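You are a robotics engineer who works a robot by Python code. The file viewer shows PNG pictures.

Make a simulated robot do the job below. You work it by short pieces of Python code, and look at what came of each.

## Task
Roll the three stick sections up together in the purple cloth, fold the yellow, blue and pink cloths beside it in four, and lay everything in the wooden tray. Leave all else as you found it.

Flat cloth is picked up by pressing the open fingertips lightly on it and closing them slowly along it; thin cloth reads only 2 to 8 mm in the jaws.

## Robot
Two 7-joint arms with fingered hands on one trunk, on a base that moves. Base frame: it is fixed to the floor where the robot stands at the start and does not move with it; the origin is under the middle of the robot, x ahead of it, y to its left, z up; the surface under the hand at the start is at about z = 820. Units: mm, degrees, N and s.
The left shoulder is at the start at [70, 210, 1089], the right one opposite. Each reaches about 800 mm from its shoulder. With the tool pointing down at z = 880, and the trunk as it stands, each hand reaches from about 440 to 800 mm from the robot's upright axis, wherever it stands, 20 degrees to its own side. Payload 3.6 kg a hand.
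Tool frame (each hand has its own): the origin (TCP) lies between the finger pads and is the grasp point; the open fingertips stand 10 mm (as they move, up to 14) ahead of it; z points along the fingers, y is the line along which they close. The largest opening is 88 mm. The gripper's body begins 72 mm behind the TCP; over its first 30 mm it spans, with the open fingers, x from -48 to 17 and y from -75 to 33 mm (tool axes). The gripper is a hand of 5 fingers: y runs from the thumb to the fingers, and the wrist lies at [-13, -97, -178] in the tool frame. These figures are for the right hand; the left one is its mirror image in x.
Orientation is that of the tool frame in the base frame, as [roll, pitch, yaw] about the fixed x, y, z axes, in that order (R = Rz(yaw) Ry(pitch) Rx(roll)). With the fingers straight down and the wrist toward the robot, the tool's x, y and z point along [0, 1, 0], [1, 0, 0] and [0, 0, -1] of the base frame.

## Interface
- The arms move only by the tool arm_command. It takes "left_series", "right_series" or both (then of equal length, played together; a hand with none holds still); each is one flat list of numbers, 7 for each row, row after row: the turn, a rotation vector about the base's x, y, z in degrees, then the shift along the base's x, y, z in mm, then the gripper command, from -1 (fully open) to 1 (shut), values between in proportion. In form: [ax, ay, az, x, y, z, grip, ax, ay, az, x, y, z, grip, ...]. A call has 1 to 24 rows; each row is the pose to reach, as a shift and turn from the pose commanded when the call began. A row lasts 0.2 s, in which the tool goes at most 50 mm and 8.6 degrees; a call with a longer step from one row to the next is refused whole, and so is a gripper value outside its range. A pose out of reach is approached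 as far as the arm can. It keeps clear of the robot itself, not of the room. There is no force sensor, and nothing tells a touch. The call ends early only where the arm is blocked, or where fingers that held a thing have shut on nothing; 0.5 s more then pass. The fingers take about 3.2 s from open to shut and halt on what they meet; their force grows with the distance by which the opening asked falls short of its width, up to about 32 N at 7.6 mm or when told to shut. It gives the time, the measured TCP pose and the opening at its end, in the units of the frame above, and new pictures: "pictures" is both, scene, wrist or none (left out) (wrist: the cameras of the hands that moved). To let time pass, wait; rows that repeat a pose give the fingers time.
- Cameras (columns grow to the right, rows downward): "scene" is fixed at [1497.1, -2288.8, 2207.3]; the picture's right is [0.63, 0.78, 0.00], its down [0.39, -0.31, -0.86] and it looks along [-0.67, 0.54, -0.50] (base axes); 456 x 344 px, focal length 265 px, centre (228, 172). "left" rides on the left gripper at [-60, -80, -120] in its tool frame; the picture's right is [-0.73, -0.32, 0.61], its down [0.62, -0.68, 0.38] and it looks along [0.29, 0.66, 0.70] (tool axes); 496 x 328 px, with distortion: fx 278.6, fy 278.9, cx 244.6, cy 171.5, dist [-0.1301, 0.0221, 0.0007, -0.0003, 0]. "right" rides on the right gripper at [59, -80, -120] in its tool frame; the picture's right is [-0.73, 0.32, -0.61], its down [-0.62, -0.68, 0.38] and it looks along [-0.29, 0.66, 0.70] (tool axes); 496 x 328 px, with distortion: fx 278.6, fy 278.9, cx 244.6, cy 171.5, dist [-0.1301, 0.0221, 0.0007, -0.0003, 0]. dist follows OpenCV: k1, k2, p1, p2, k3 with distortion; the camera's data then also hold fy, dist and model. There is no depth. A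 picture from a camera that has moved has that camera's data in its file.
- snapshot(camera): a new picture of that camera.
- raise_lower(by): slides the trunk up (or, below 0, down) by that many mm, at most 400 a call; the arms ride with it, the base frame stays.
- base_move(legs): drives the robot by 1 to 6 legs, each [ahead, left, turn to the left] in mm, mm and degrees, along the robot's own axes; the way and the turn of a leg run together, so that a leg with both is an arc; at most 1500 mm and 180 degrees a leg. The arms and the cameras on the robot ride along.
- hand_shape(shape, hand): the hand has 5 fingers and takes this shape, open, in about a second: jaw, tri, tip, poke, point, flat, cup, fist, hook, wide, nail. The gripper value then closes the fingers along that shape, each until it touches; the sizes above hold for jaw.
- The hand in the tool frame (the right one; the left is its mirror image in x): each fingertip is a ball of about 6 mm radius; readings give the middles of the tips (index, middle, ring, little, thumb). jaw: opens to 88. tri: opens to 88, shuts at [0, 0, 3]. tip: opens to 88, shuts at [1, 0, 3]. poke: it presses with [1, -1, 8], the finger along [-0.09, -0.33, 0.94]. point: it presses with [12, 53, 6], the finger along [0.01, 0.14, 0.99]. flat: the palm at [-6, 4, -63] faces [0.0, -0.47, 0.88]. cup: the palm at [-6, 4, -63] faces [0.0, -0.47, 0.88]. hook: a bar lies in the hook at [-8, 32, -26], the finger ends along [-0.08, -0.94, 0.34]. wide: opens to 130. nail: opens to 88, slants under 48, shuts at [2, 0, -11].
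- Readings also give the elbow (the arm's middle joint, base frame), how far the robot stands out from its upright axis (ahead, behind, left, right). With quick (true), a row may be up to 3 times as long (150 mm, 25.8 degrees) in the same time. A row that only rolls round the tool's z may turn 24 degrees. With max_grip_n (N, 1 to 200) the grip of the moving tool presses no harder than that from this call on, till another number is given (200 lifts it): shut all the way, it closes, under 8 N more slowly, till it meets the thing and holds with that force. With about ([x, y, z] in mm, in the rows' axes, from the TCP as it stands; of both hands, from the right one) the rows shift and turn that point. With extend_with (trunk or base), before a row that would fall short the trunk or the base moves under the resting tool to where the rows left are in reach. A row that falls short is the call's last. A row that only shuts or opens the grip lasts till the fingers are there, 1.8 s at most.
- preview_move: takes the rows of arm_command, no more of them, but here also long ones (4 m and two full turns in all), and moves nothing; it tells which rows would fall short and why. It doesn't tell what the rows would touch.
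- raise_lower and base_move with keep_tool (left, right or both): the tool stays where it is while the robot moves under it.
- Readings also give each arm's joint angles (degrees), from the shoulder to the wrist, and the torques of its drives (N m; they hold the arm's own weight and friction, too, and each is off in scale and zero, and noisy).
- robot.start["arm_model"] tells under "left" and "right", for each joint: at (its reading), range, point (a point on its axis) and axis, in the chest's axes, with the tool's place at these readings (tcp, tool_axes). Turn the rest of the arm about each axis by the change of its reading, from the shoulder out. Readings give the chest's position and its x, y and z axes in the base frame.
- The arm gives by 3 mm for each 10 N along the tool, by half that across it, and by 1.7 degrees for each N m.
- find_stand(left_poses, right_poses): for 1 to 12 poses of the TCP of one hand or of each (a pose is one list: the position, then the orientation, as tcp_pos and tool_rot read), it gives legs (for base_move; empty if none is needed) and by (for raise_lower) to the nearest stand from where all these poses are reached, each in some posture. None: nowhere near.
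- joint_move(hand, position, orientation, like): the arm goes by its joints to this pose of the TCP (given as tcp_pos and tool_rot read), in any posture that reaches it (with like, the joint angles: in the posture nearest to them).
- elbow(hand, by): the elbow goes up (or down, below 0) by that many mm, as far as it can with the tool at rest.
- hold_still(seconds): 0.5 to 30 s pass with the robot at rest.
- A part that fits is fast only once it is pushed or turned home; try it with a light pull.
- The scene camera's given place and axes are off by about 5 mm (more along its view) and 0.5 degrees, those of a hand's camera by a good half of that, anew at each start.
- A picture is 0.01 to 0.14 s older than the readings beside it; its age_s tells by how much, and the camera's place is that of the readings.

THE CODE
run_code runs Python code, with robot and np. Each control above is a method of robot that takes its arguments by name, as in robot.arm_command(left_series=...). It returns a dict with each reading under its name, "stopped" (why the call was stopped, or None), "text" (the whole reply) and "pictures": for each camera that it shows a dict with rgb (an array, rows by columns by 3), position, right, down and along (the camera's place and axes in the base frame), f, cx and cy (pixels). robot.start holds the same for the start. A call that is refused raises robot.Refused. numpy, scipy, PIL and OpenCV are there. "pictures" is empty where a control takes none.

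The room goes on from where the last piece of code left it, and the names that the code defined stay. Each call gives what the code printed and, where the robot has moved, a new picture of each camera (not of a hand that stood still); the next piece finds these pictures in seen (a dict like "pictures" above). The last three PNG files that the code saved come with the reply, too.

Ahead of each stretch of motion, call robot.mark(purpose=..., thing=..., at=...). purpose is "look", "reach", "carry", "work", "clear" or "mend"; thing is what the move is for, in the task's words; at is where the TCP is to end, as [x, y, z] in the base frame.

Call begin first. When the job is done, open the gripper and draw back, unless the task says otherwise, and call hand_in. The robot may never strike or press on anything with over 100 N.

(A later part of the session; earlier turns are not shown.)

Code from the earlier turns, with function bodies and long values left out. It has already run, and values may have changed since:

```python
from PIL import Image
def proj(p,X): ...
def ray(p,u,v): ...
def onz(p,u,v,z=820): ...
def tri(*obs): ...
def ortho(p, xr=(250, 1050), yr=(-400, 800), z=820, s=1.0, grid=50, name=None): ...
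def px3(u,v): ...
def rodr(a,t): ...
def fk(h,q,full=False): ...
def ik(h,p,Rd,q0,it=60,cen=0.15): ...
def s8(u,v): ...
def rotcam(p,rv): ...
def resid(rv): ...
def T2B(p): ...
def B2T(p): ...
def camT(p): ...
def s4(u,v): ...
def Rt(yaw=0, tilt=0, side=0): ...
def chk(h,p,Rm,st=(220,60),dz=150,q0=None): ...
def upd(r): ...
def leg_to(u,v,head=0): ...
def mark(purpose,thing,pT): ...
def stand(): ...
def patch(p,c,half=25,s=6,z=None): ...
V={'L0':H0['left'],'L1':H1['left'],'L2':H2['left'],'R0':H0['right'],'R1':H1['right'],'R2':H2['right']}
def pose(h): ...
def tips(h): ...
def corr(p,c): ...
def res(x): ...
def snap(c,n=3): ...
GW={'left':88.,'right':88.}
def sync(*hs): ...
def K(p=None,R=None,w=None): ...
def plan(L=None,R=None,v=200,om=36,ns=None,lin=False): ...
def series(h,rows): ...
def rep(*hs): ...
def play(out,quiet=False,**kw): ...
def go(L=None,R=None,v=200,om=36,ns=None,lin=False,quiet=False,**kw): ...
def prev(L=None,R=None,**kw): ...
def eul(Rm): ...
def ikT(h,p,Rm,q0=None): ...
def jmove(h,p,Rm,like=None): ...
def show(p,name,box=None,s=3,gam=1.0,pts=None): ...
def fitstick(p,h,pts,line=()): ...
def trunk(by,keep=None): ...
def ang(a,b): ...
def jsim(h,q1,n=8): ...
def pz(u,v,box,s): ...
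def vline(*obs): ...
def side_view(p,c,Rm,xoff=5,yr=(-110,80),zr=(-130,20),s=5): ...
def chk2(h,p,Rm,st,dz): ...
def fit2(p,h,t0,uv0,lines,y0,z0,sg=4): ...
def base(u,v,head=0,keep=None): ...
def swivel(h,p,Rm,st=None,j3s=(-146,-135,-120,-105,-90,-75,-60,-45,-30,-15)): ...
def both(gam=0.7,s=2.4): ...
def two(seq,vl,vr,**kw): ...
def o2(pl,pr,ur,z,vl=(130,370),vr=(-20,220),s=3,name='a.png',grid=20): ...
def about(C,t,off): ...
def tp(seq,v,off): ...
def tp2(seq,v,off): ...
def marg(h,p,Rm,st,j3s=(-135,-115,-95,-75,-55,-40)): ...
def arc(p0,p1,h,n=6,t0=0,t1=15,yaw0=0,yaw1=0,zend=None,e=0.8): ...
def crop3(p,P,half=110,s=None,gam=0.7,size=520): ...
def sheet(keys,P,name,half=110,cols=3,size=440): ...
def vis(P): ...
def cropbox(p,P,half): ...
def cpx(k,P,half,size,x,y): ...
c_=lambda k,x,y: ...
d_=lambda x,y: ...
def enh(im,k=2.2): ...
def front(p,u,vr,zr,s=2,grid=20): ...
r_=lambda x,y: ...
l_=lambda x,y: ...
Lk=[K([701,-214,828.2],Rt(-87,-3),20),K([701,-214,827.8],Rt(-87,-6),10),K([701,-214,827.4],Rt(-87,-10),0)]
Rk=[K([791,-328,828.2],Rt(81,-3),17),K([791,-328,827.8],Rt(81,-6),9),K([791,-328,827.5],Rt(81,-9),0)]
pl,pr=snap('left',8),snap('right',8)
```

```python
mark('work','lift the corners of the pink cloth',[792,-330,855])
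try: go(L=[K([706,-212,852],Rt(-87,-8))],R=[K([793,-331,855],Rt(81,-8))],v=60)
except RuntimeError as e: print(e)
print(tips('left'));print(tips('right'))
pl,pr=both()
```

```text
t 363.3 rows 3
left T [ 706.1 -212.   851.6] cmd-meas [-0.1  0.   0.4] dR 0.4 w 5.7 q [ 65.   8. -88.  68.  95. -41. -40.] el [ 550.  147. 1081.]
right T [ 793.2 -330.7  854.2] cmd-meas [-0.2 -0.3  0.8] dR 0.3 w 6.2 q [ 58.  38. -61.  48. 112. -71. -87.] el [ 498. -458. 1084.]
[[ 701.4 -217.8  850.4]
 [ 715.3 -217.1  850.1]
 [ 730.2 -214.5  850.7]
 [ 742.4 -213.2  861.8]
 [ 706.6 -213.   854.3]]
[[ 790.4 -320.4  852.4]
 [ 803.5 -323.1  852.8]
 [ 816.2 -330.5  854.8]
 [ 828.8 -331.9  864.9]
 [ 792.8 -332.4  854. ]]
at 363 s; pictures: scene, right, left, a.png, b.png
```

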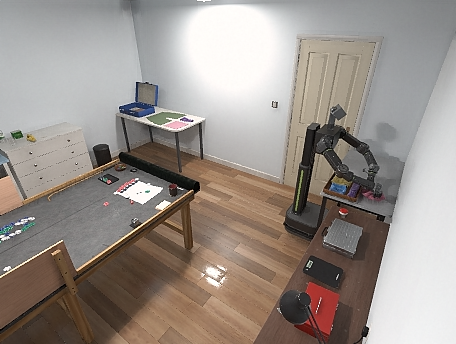

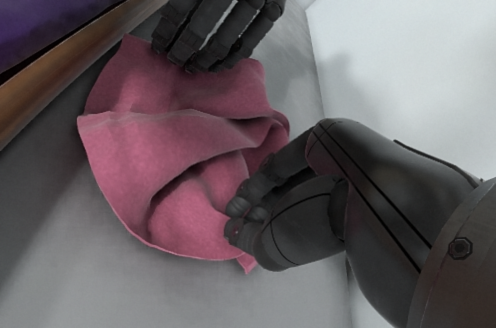

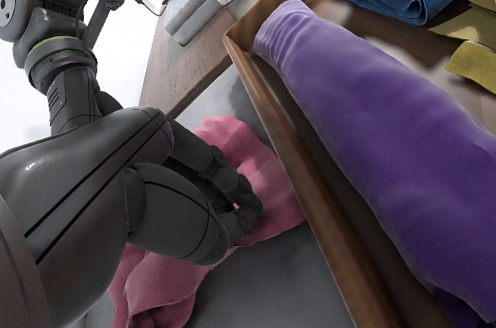

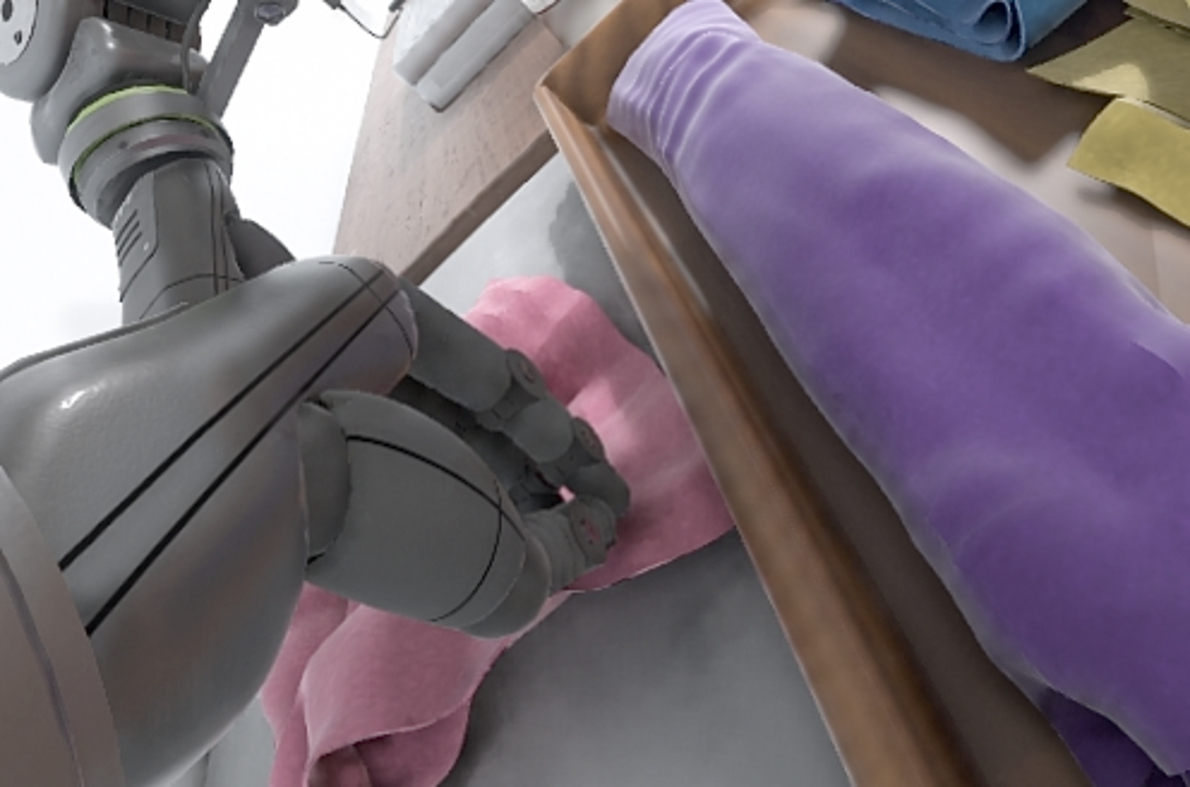

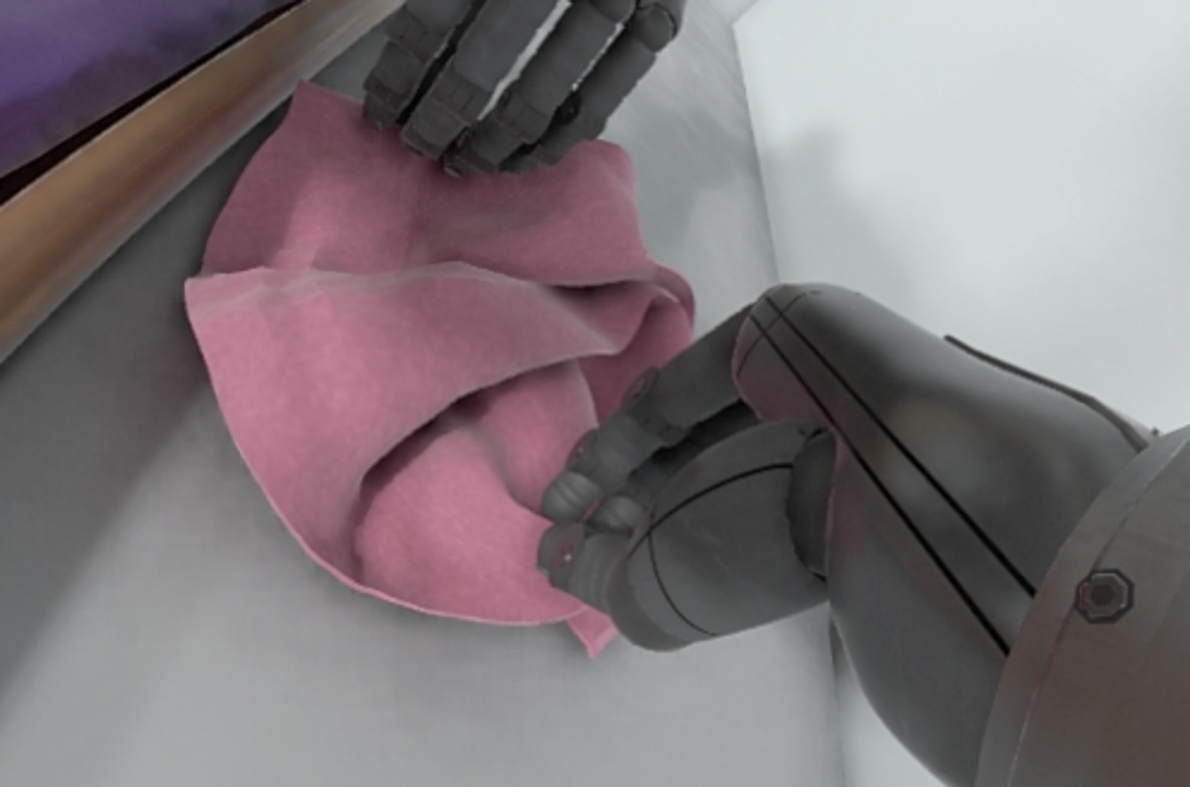

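```python
mark('mend','pink cloth: the left pinch missed',[703,-228,827])
try: go(L=[K([704,-222,862],Rt(-87,-3),40)],ns=[6],lin=True)
except RuntimeError as e: print(e);GW['left']=40
pl,pr=both()
o2(pl,pr,(660,800),828,vl=(-300,-160),vr=(-300,-160),name='c.png',s=4.6)
```

```text
t 365.8 rows 6
left T [ 703.3 -222.4  861.7] cmd-meas [0.7 0.4 0.3] dR 0.2 w 37.8 q [ 69.   5. -91.  68.  92. -44. -33.] el [ 557.  129. 1098.]
at 366 s; pictures: scene, left, a.png, b.png, c.png
```

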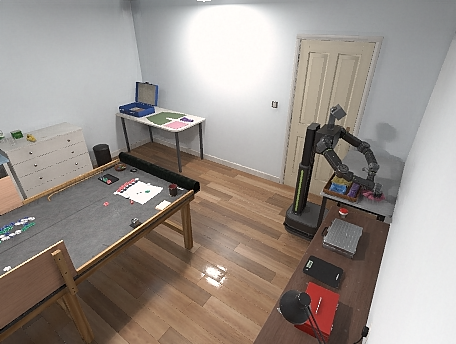

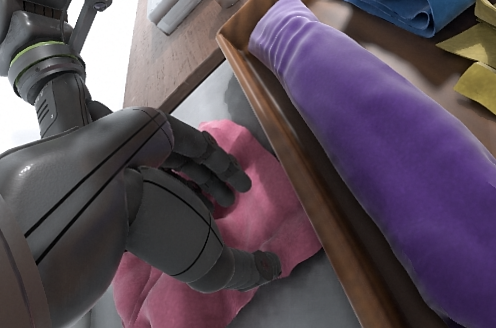

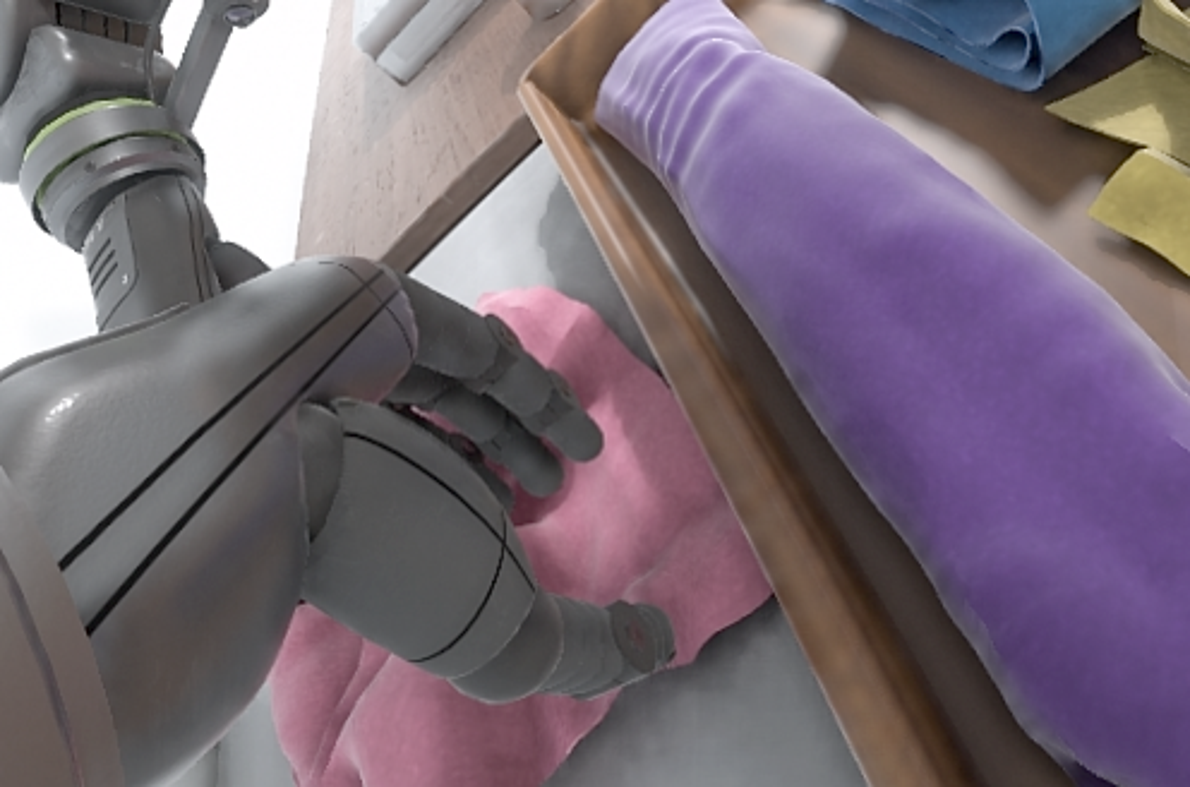

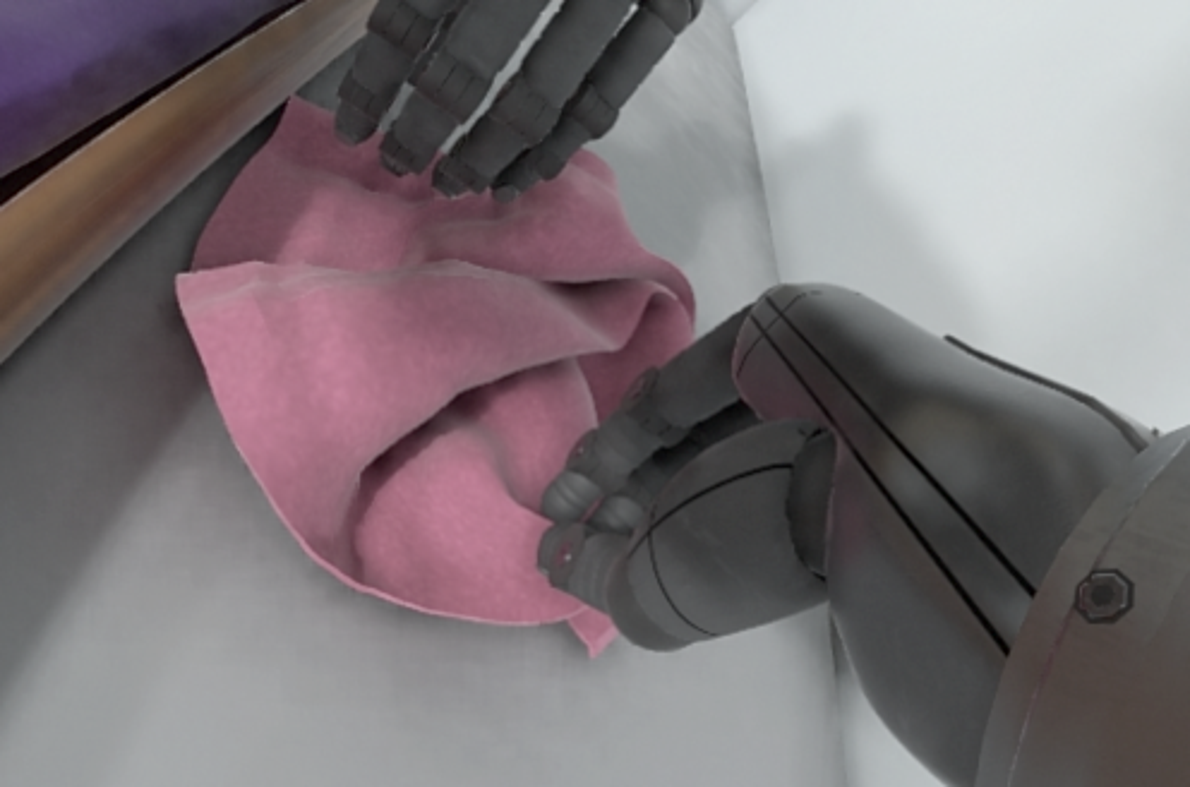

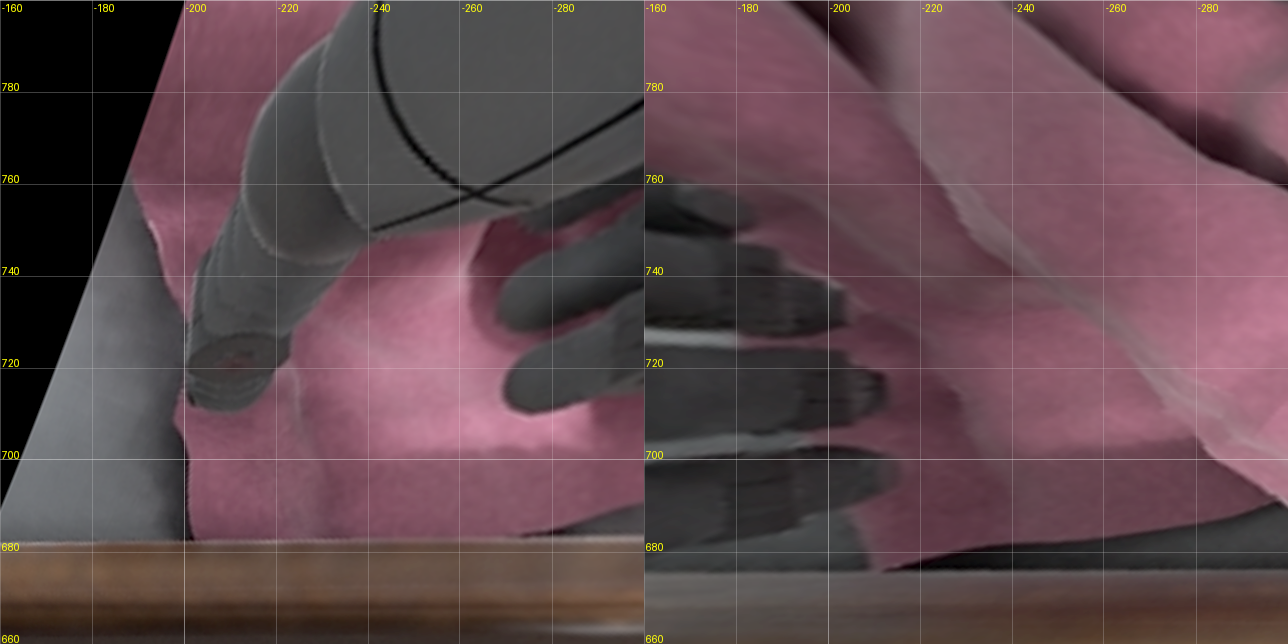

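```python
go(L=[K([703,-229,827.6],Rt(-87,-3),38)],v=60)
print(tips('left'))
go(L=[K([703,-229,827],Rt(-87,-10),0)],ns=[12],lin=True,max_grip_n=13)
print(tips('left'))
pl,pr=both();show(pl,'c.png',box=(195,170,305,280),gam=0.45,s=7)
```

```text
t 366.9 rows 3
left T [ 702.4 -228.7  832. ] cmd-meas [ 0.6 -0.3 -4.4] dR 0.4 w 38.1 q [ 65.   2. -90.  61.  92. -43. -38.] el [ 549.  113. 1081.]
[[ 698.7 -253.7  829.4]
 [ 713.2 -252.9  830.1]
 [ 726.6 -253.1  833.5]
 [ 739.7 -253.3  843.5]
 [ 700.  -202.4  828.9]]
t 369.9 rows 12
left T [ 702.4 -229.7  829.3] cmd-meas [ 0.6  0.7 -2.3] dR 0.3 w 9.2 q [ 61.   5. -86.  63.  95. -39. -45.] el [ 540.  129. 1062.]
[[ 697.8 -240.6  828.1]
 [ 713.3 -236.7  828.4]
 [ 725.3 -234.2  830.3]
 [ 738.4 -233.1  840. ]
 [ 700.1 -226.9  830. ]]
at 370 s; pictures: scene, left, a.png, b.png, c.png
```

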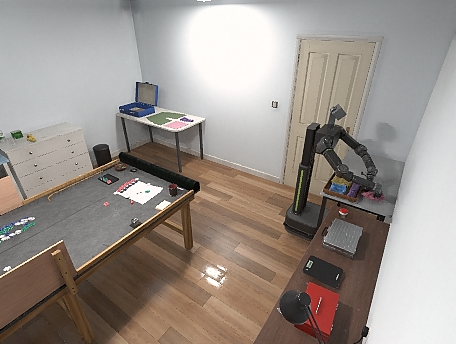

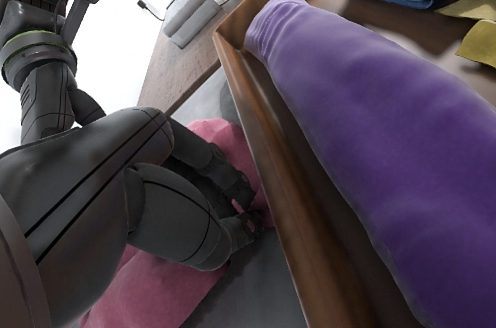

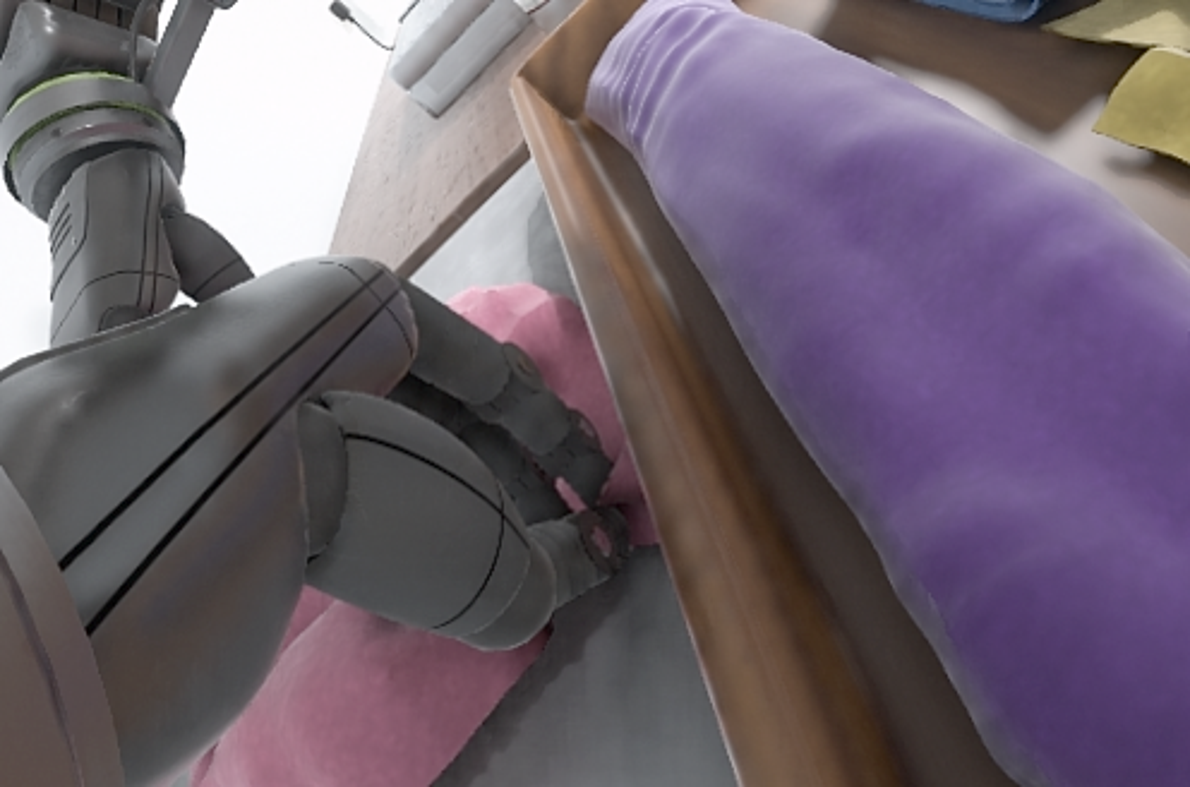

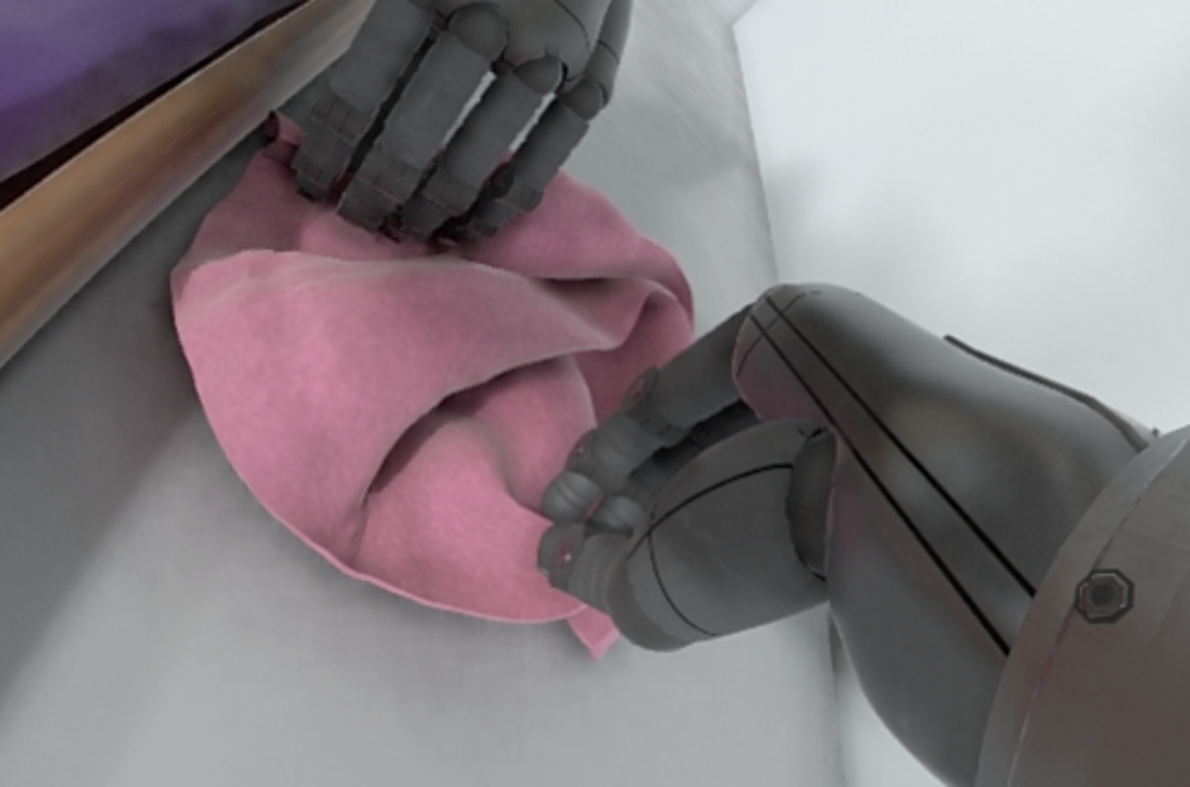

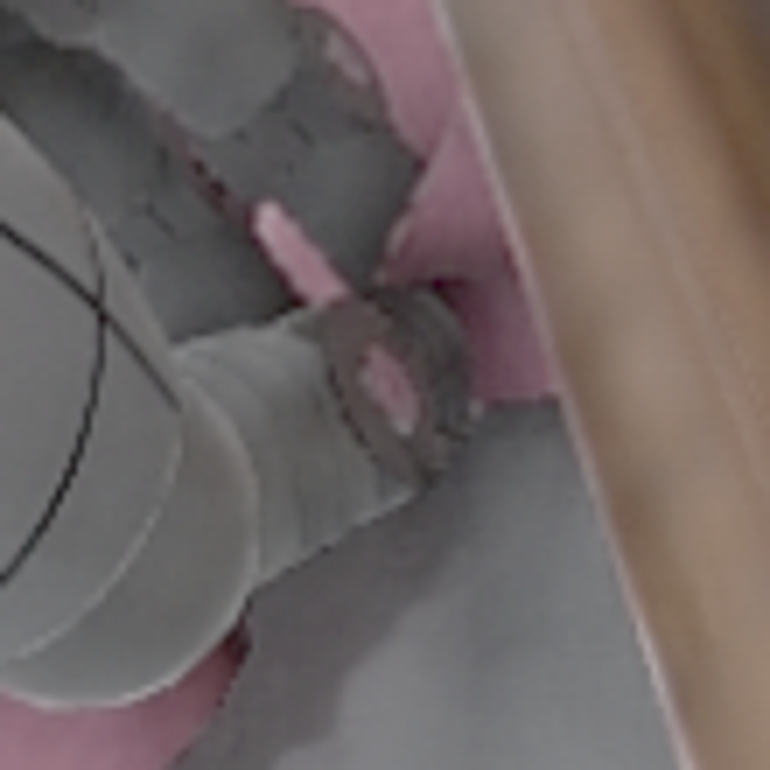

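```python
Lk=[K([715,-215,865],Rt(-85,-10)),K([748,-138,935],Rt(-70,-12))]
Rk=[K([792,-331,880],Rt(74,-9)),K([778,-328,935],Rt(52,-12))]
prev(L=Lk,R=Rk,v=100)
mark('work','spread the pink cloth by two corners',[778,-328,935])
go(L=Lk,R=Rk,v=90)
pl,pr=both();V['L62'],V['R62']=pl,pr
```

```text
9 rows: every row is in reach
t 372.6 rows 10
left T [ 746.9 -138.6  935. ] cmd-meas [1.1 0.6 0. ] dR 0.4 w 3.8 q [ 73.  24. -88.  86.  86. -36. -14.] el [ 549.  231. 1127.]
right T [ 778.4 -328.1  934.7] cmd-meas [-0.4  0.1  0.3] dR 0.3 w 6.2 q [ 56.  59. -64.  87. 103. -43. -41.] el [ 430. -538. 1121.]
at 373 s; pictures: scene, right, left, a.png, b.png
```

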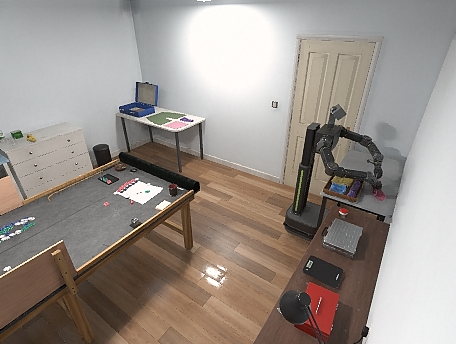

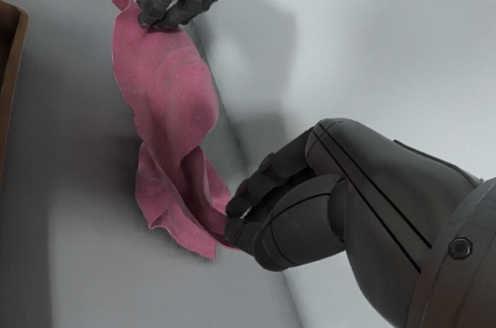

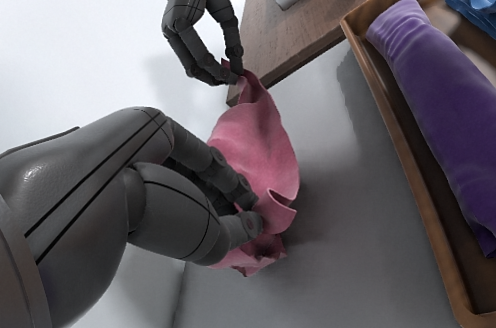

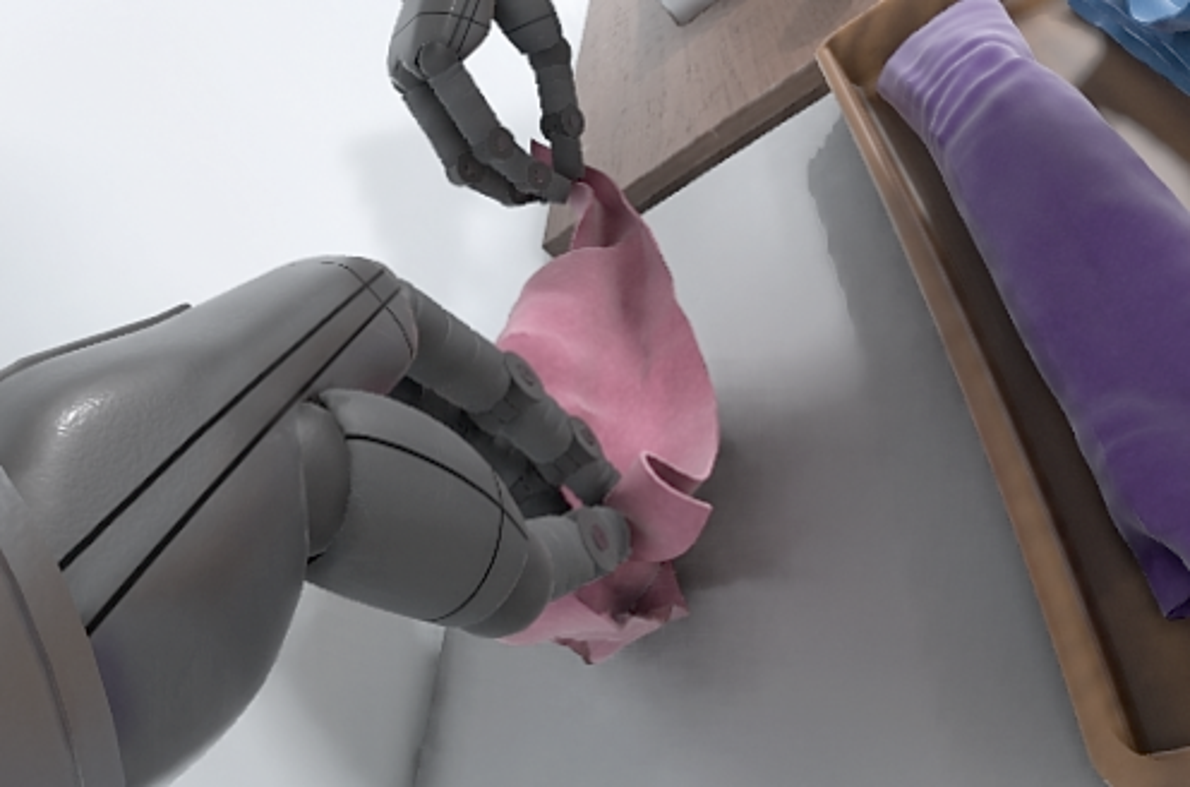

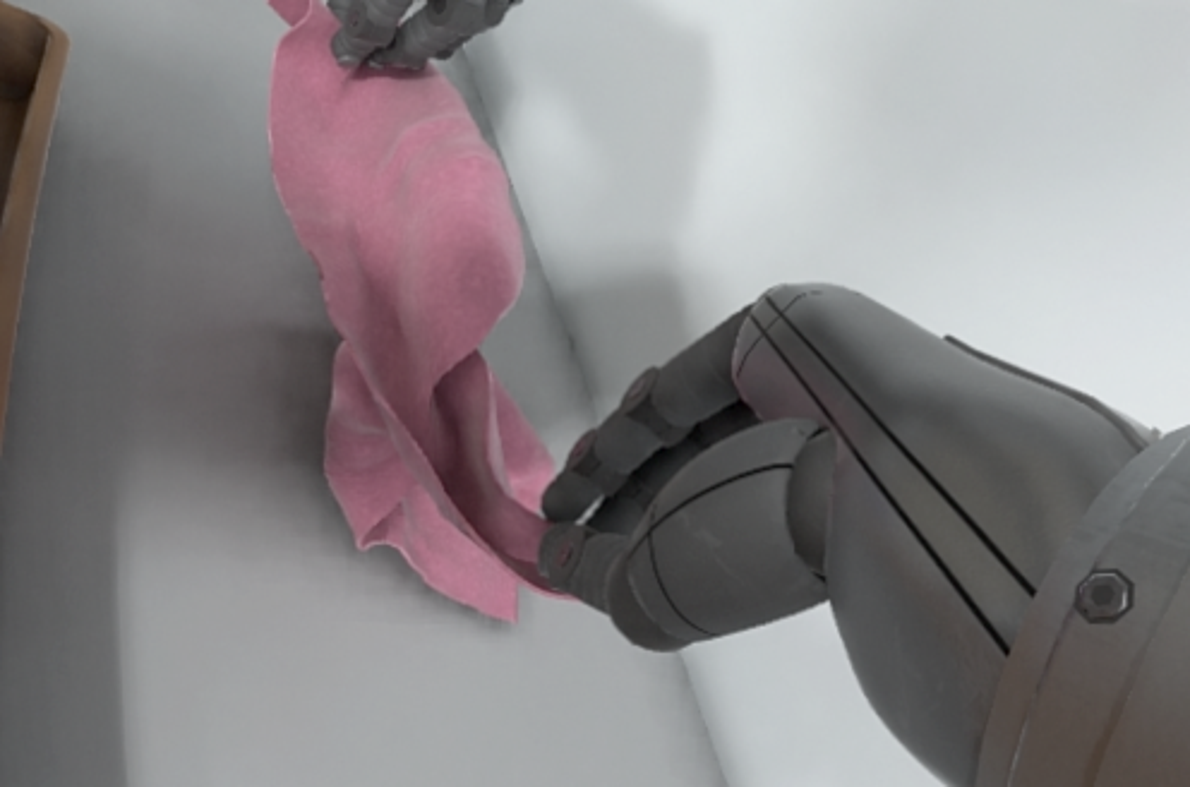

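```python
mark('work','spread the pink cloth by two corners',[785,-240,1105])
trunk(70)
Lk=[K([768,-95,1055],Rt(-64,-14)),K([782,-42,1105],Rt(-58,-18))]
Rk=[K([782,-288,1055],Rt(42,-17)),K([785,-240,1105],Rt(32,-22))]
prev(L=Lk,R=Rk,v=100)
go(L=Lk,R=Rk,v=90)
pl,pr=both();V['L63'],V['R63']=pl,pr
Image.fromarray(np.hstack([front(pl,785,(-320,20),(800,1140)),front(pr,785,(-320,20),(800,1140))])).save('c.png')
```

```text
stand [ 200.1  -80.4    0.3 1278.7]
left T [ 747.2 -138.4 1004.2] cmd-meas [0. 0. 0.] dR 0.0 w 3.8 q [ 74.  24. -88.  86.  86. -36. -14.] el [ 550.  231. 1198.]
right T [ 777.9 -327.4 1004.1] cmd-meas [0. 0. 0.] dR 0.0 w 6.2 q [ 58.  59. -66.  88. 104. -43. -41.] el [ 431. -540. 1193.]
8 rows: every row is in reach
t 376.6 rows 9
left T [ 782.6  -41.6 1106.4] cmd-meas [-0.6 -0.4 -1.4] dR 0.2 w 3.8 q [ 80.  41. -82.  96.  88. -37.  -6.] el [ 517.  309. 1240.]
right T [ 785.3 -239.9 1105.6] cmd-meas [-0.3 -0.1 -0.6] dR 0.2 w 6.2 q [ 63.  58. -64. 111.  55. -42.  27.] el [ 445. -534. 1206.]
at 378 s; pictures: scene, right, left, a.png, b.png, c.png
```

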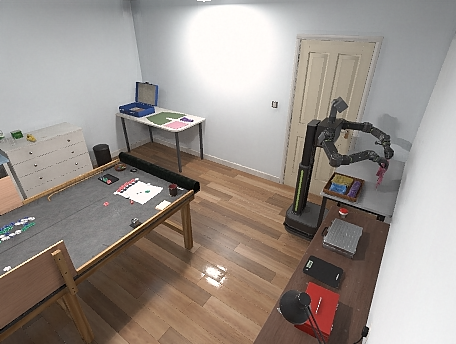

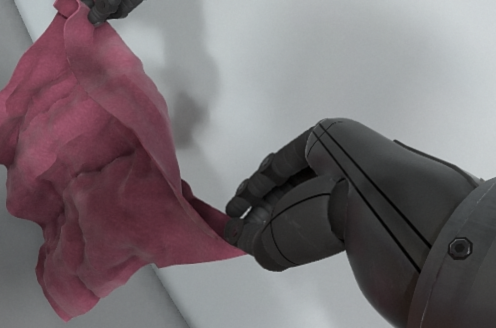

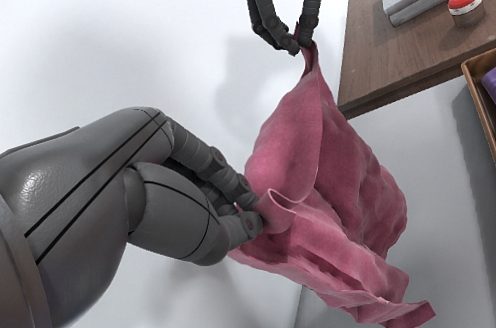

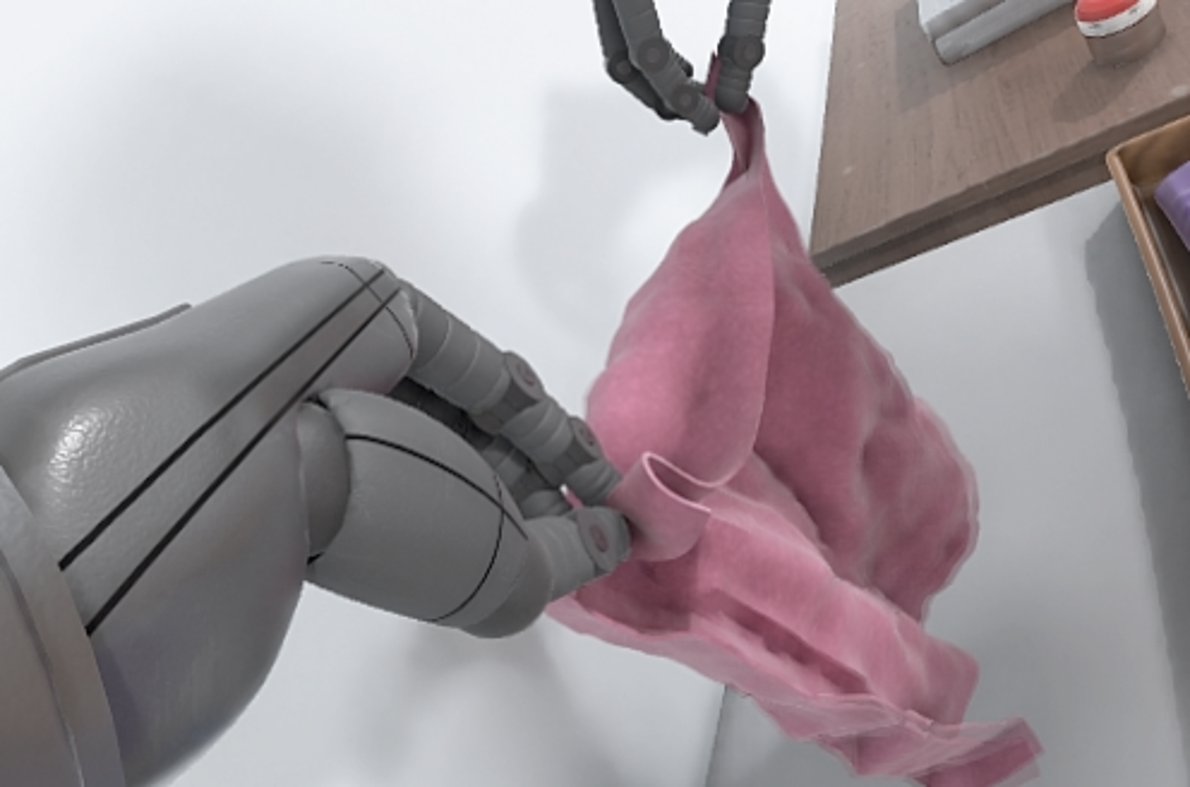

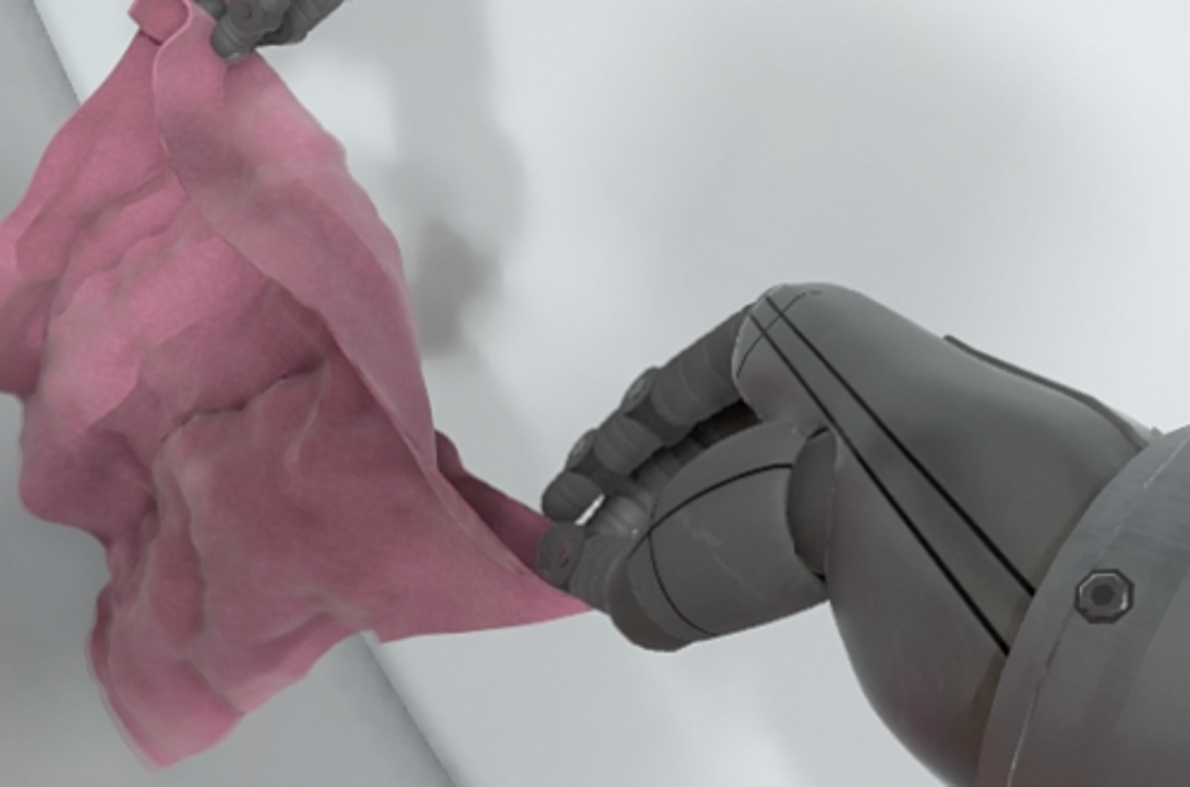

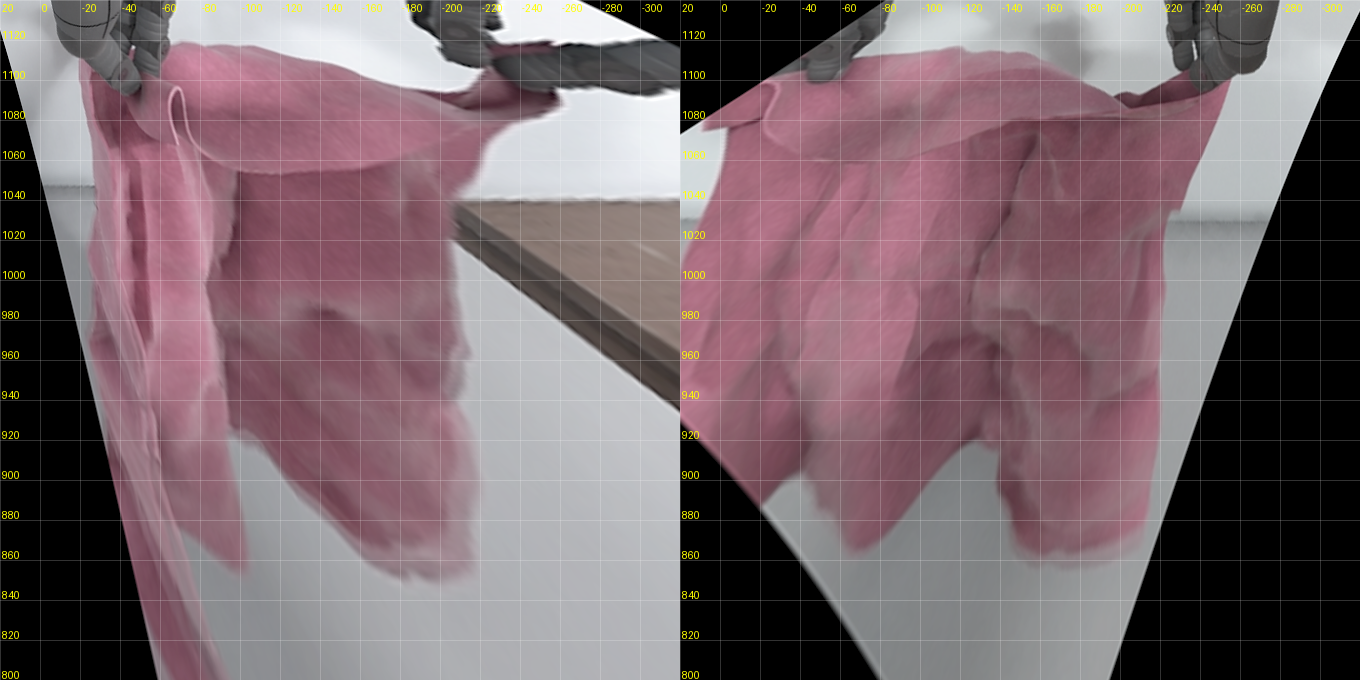

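```python
mark('carry','pink cloth to the free part of the table',[830,0,1085])
base(200,100,0)
seq=[(820,1105,-24),(850,1078,-25),(800,1046,-22),(725,995,-18),(655,935,-14),(602,880,-10),(575,845,-8)]
yl=[-56,-55,-54,-54,-54,-54,-54];yr=[30,28,26,24,22,20,20]
vs=[(178,-22),(203,2),(204,1),(204,1),(204,1),(204,1),(204,1)]
Lk=[K([u+du,v[0],z],Rt(y,t+4)) for (u,z,t),y,v,du in zip(seq,yl,vs,[2,6,12,20,26,30,32])];Rk=[K([u,v[1],z],Rt(y,t)) for (u,z,t),y,v in zip(seq,yr,vs)]
prev(L=Lk,R=Rk,v=120)
for a,b in zip(Lk,Rk): print(marg('left',a['p'],a['R'],stand()),marg('right',b['p'],b['R'],stand()))
print(marg('left',[570,215,828],Rt(-8,-8),stand()),marg('right',[570,-5,828],Rt(8,-8),stand()))
```

```text
stand [ 200.7   99.8   -0.1 1278.4]
left T [ 783.6  139.2 1105.9] cmd-meas [0. 0. 0.] dR 0.0 w 3.8 q [ 80.  41. -82.  96.  88. -37.  -6.] el [ 522.  491. 1240.]
right T [ 784.6  -59.7 1106.2] cmd-meas [0. 0. 0.] dR 0.0 w 6.2 q [ 63.  58. -64. 111.  55. -42.  27.] el [ 442. -352. 1206.]
23 rows: every row is in reach
-19/29/52/42/30/21 12/32/42/42/34/26
x/12/39/43/33/24 12/32/50/44/36/29
-21/32/52/45/34/25 12/32/39/38/31/25
12/32/44/44/35/26 12/27/27/27/25/21
12/32/35/35/35/28 12/20/20/20/20/20
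12/32/32/32/32/29 12/20/20/20/20/20
12/32/33/33/33/31 12/19/21/22/22/22
7/10/12/15/19/22 6/8/11/14/18/21
at 381 s; pictures: scene, right, left
```

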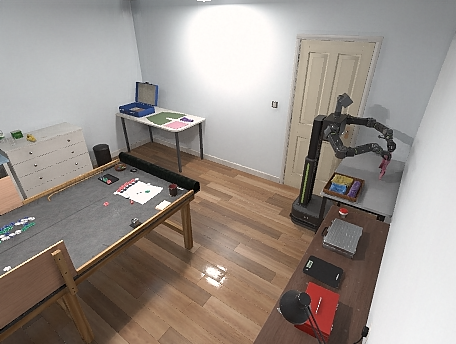

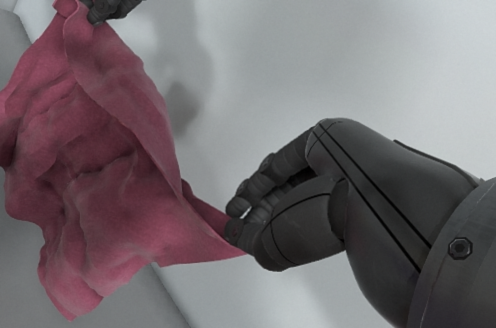

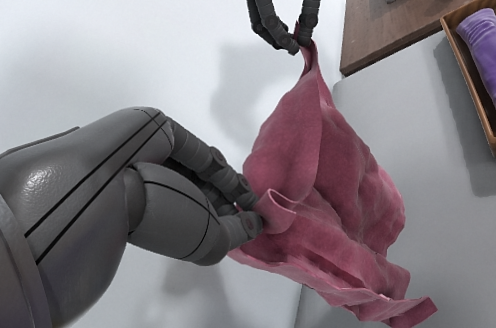

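```python
pl,pr=snap('left'),snap('right')
for z in (850,870): print(z,onz(pl,1040/2.4,745/2.4,z).round(),onz(pl,975/2.4,665/2.4,z).round(),onz(pl,975/2.4,520/2.4,z).round(),onz(pr,160/2.4,765/2.4,z).round())
seq=[(845,1108,-26),(888,1082,-28),(830,1058,-24),(745,1030,-20),(668,985,-16),(615,925,-12),(582,872,-9),(566,845,-8)]
yl=[-57,-57,-58,-60,-62,-64,-66,-66];yr=[30,28,26,24,22,20,20,20]
vs=[(178,-22),(203,2)]+[(204,1)]*6
Lk=[K([u+du,v[0],z],Rt(y,t+4)) for (u,z,t),y,v,du in zip(seq,yl,vs,[0,2,6,12,18,22,25,26])];Rk=[K([u,v[1],z],Rt(y,t)) for (u,z,t),y,v in zip(seq,yr,vs)]
prev(L=Lk,R=Rk,v=120)
for a,b in zip(Lk,Rk): print(marg('left',a['p'],a['R'],stand()),marg('right',b['p'],b['R'],stand()))
```

```text
850 [760. 112. 850.] [788.  75. 850.] [787.  -7. 850.] [798. -29. 850.]
870 [755. 118. 870.] [782.  82. 870.] [780.   5. 870.] [789. -32. 870.]
27 rows: every row is in reach
-28/14/42/42/31/22 12/32/48/46/37/30
x/-4/23/40/31/24 12/32/52/50/42/36
x/12/39/42/32/23 12/32/46/41/34/28
-8/32/47/44/33/23 12/27/27/27/24/19
12/32/35/35/34/24 12/16/16/16/16/15
12/31/31/31/31/26 12/14/14/14/14/14
12/32/33/33/33/27 12/18/18/18/18/18
12/32/34/34/34/29 12/18/20/21/21/21
at 382 s; pictures: scene
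```

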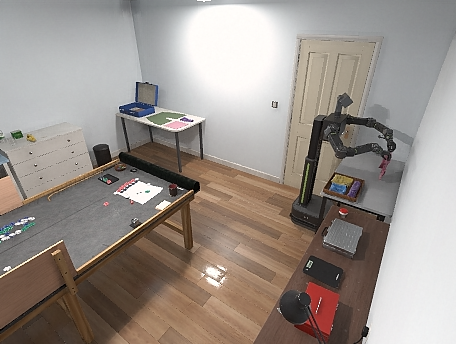

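```python
mark('work','lay the pink cloth flat on the table',[615,1,925])
go(L=Lk[:6],R=Rk[:6],v=120)
pl,pr=both();V['L64'],V['R64']=pl,pr
o2(pl,pr,(600,900),823,vl=(-20,280),vr=(-60,240),name='c.png',s=2.2)
```

```text
t 387.8 rows 22
left T [637.2 202.2 924.7] cmd-meas [-0.2  1.8  0.3] dR 0.3 w 3.8 q [ 58.  56. -89. 114.  65. -30.  -3.] el [ 442.  551. 1177.]
right T [615.8  -0.7 924.7] cmd-meas [-0.8  1.7  0.3] dR 0.3 w 6.2 q [ 29.  51. -69. 131.   2. -63.  62.] el [ 383. -328. 1096.]
at 388 s; pictures: scene, right, left, a.png, b.png, c.png
```

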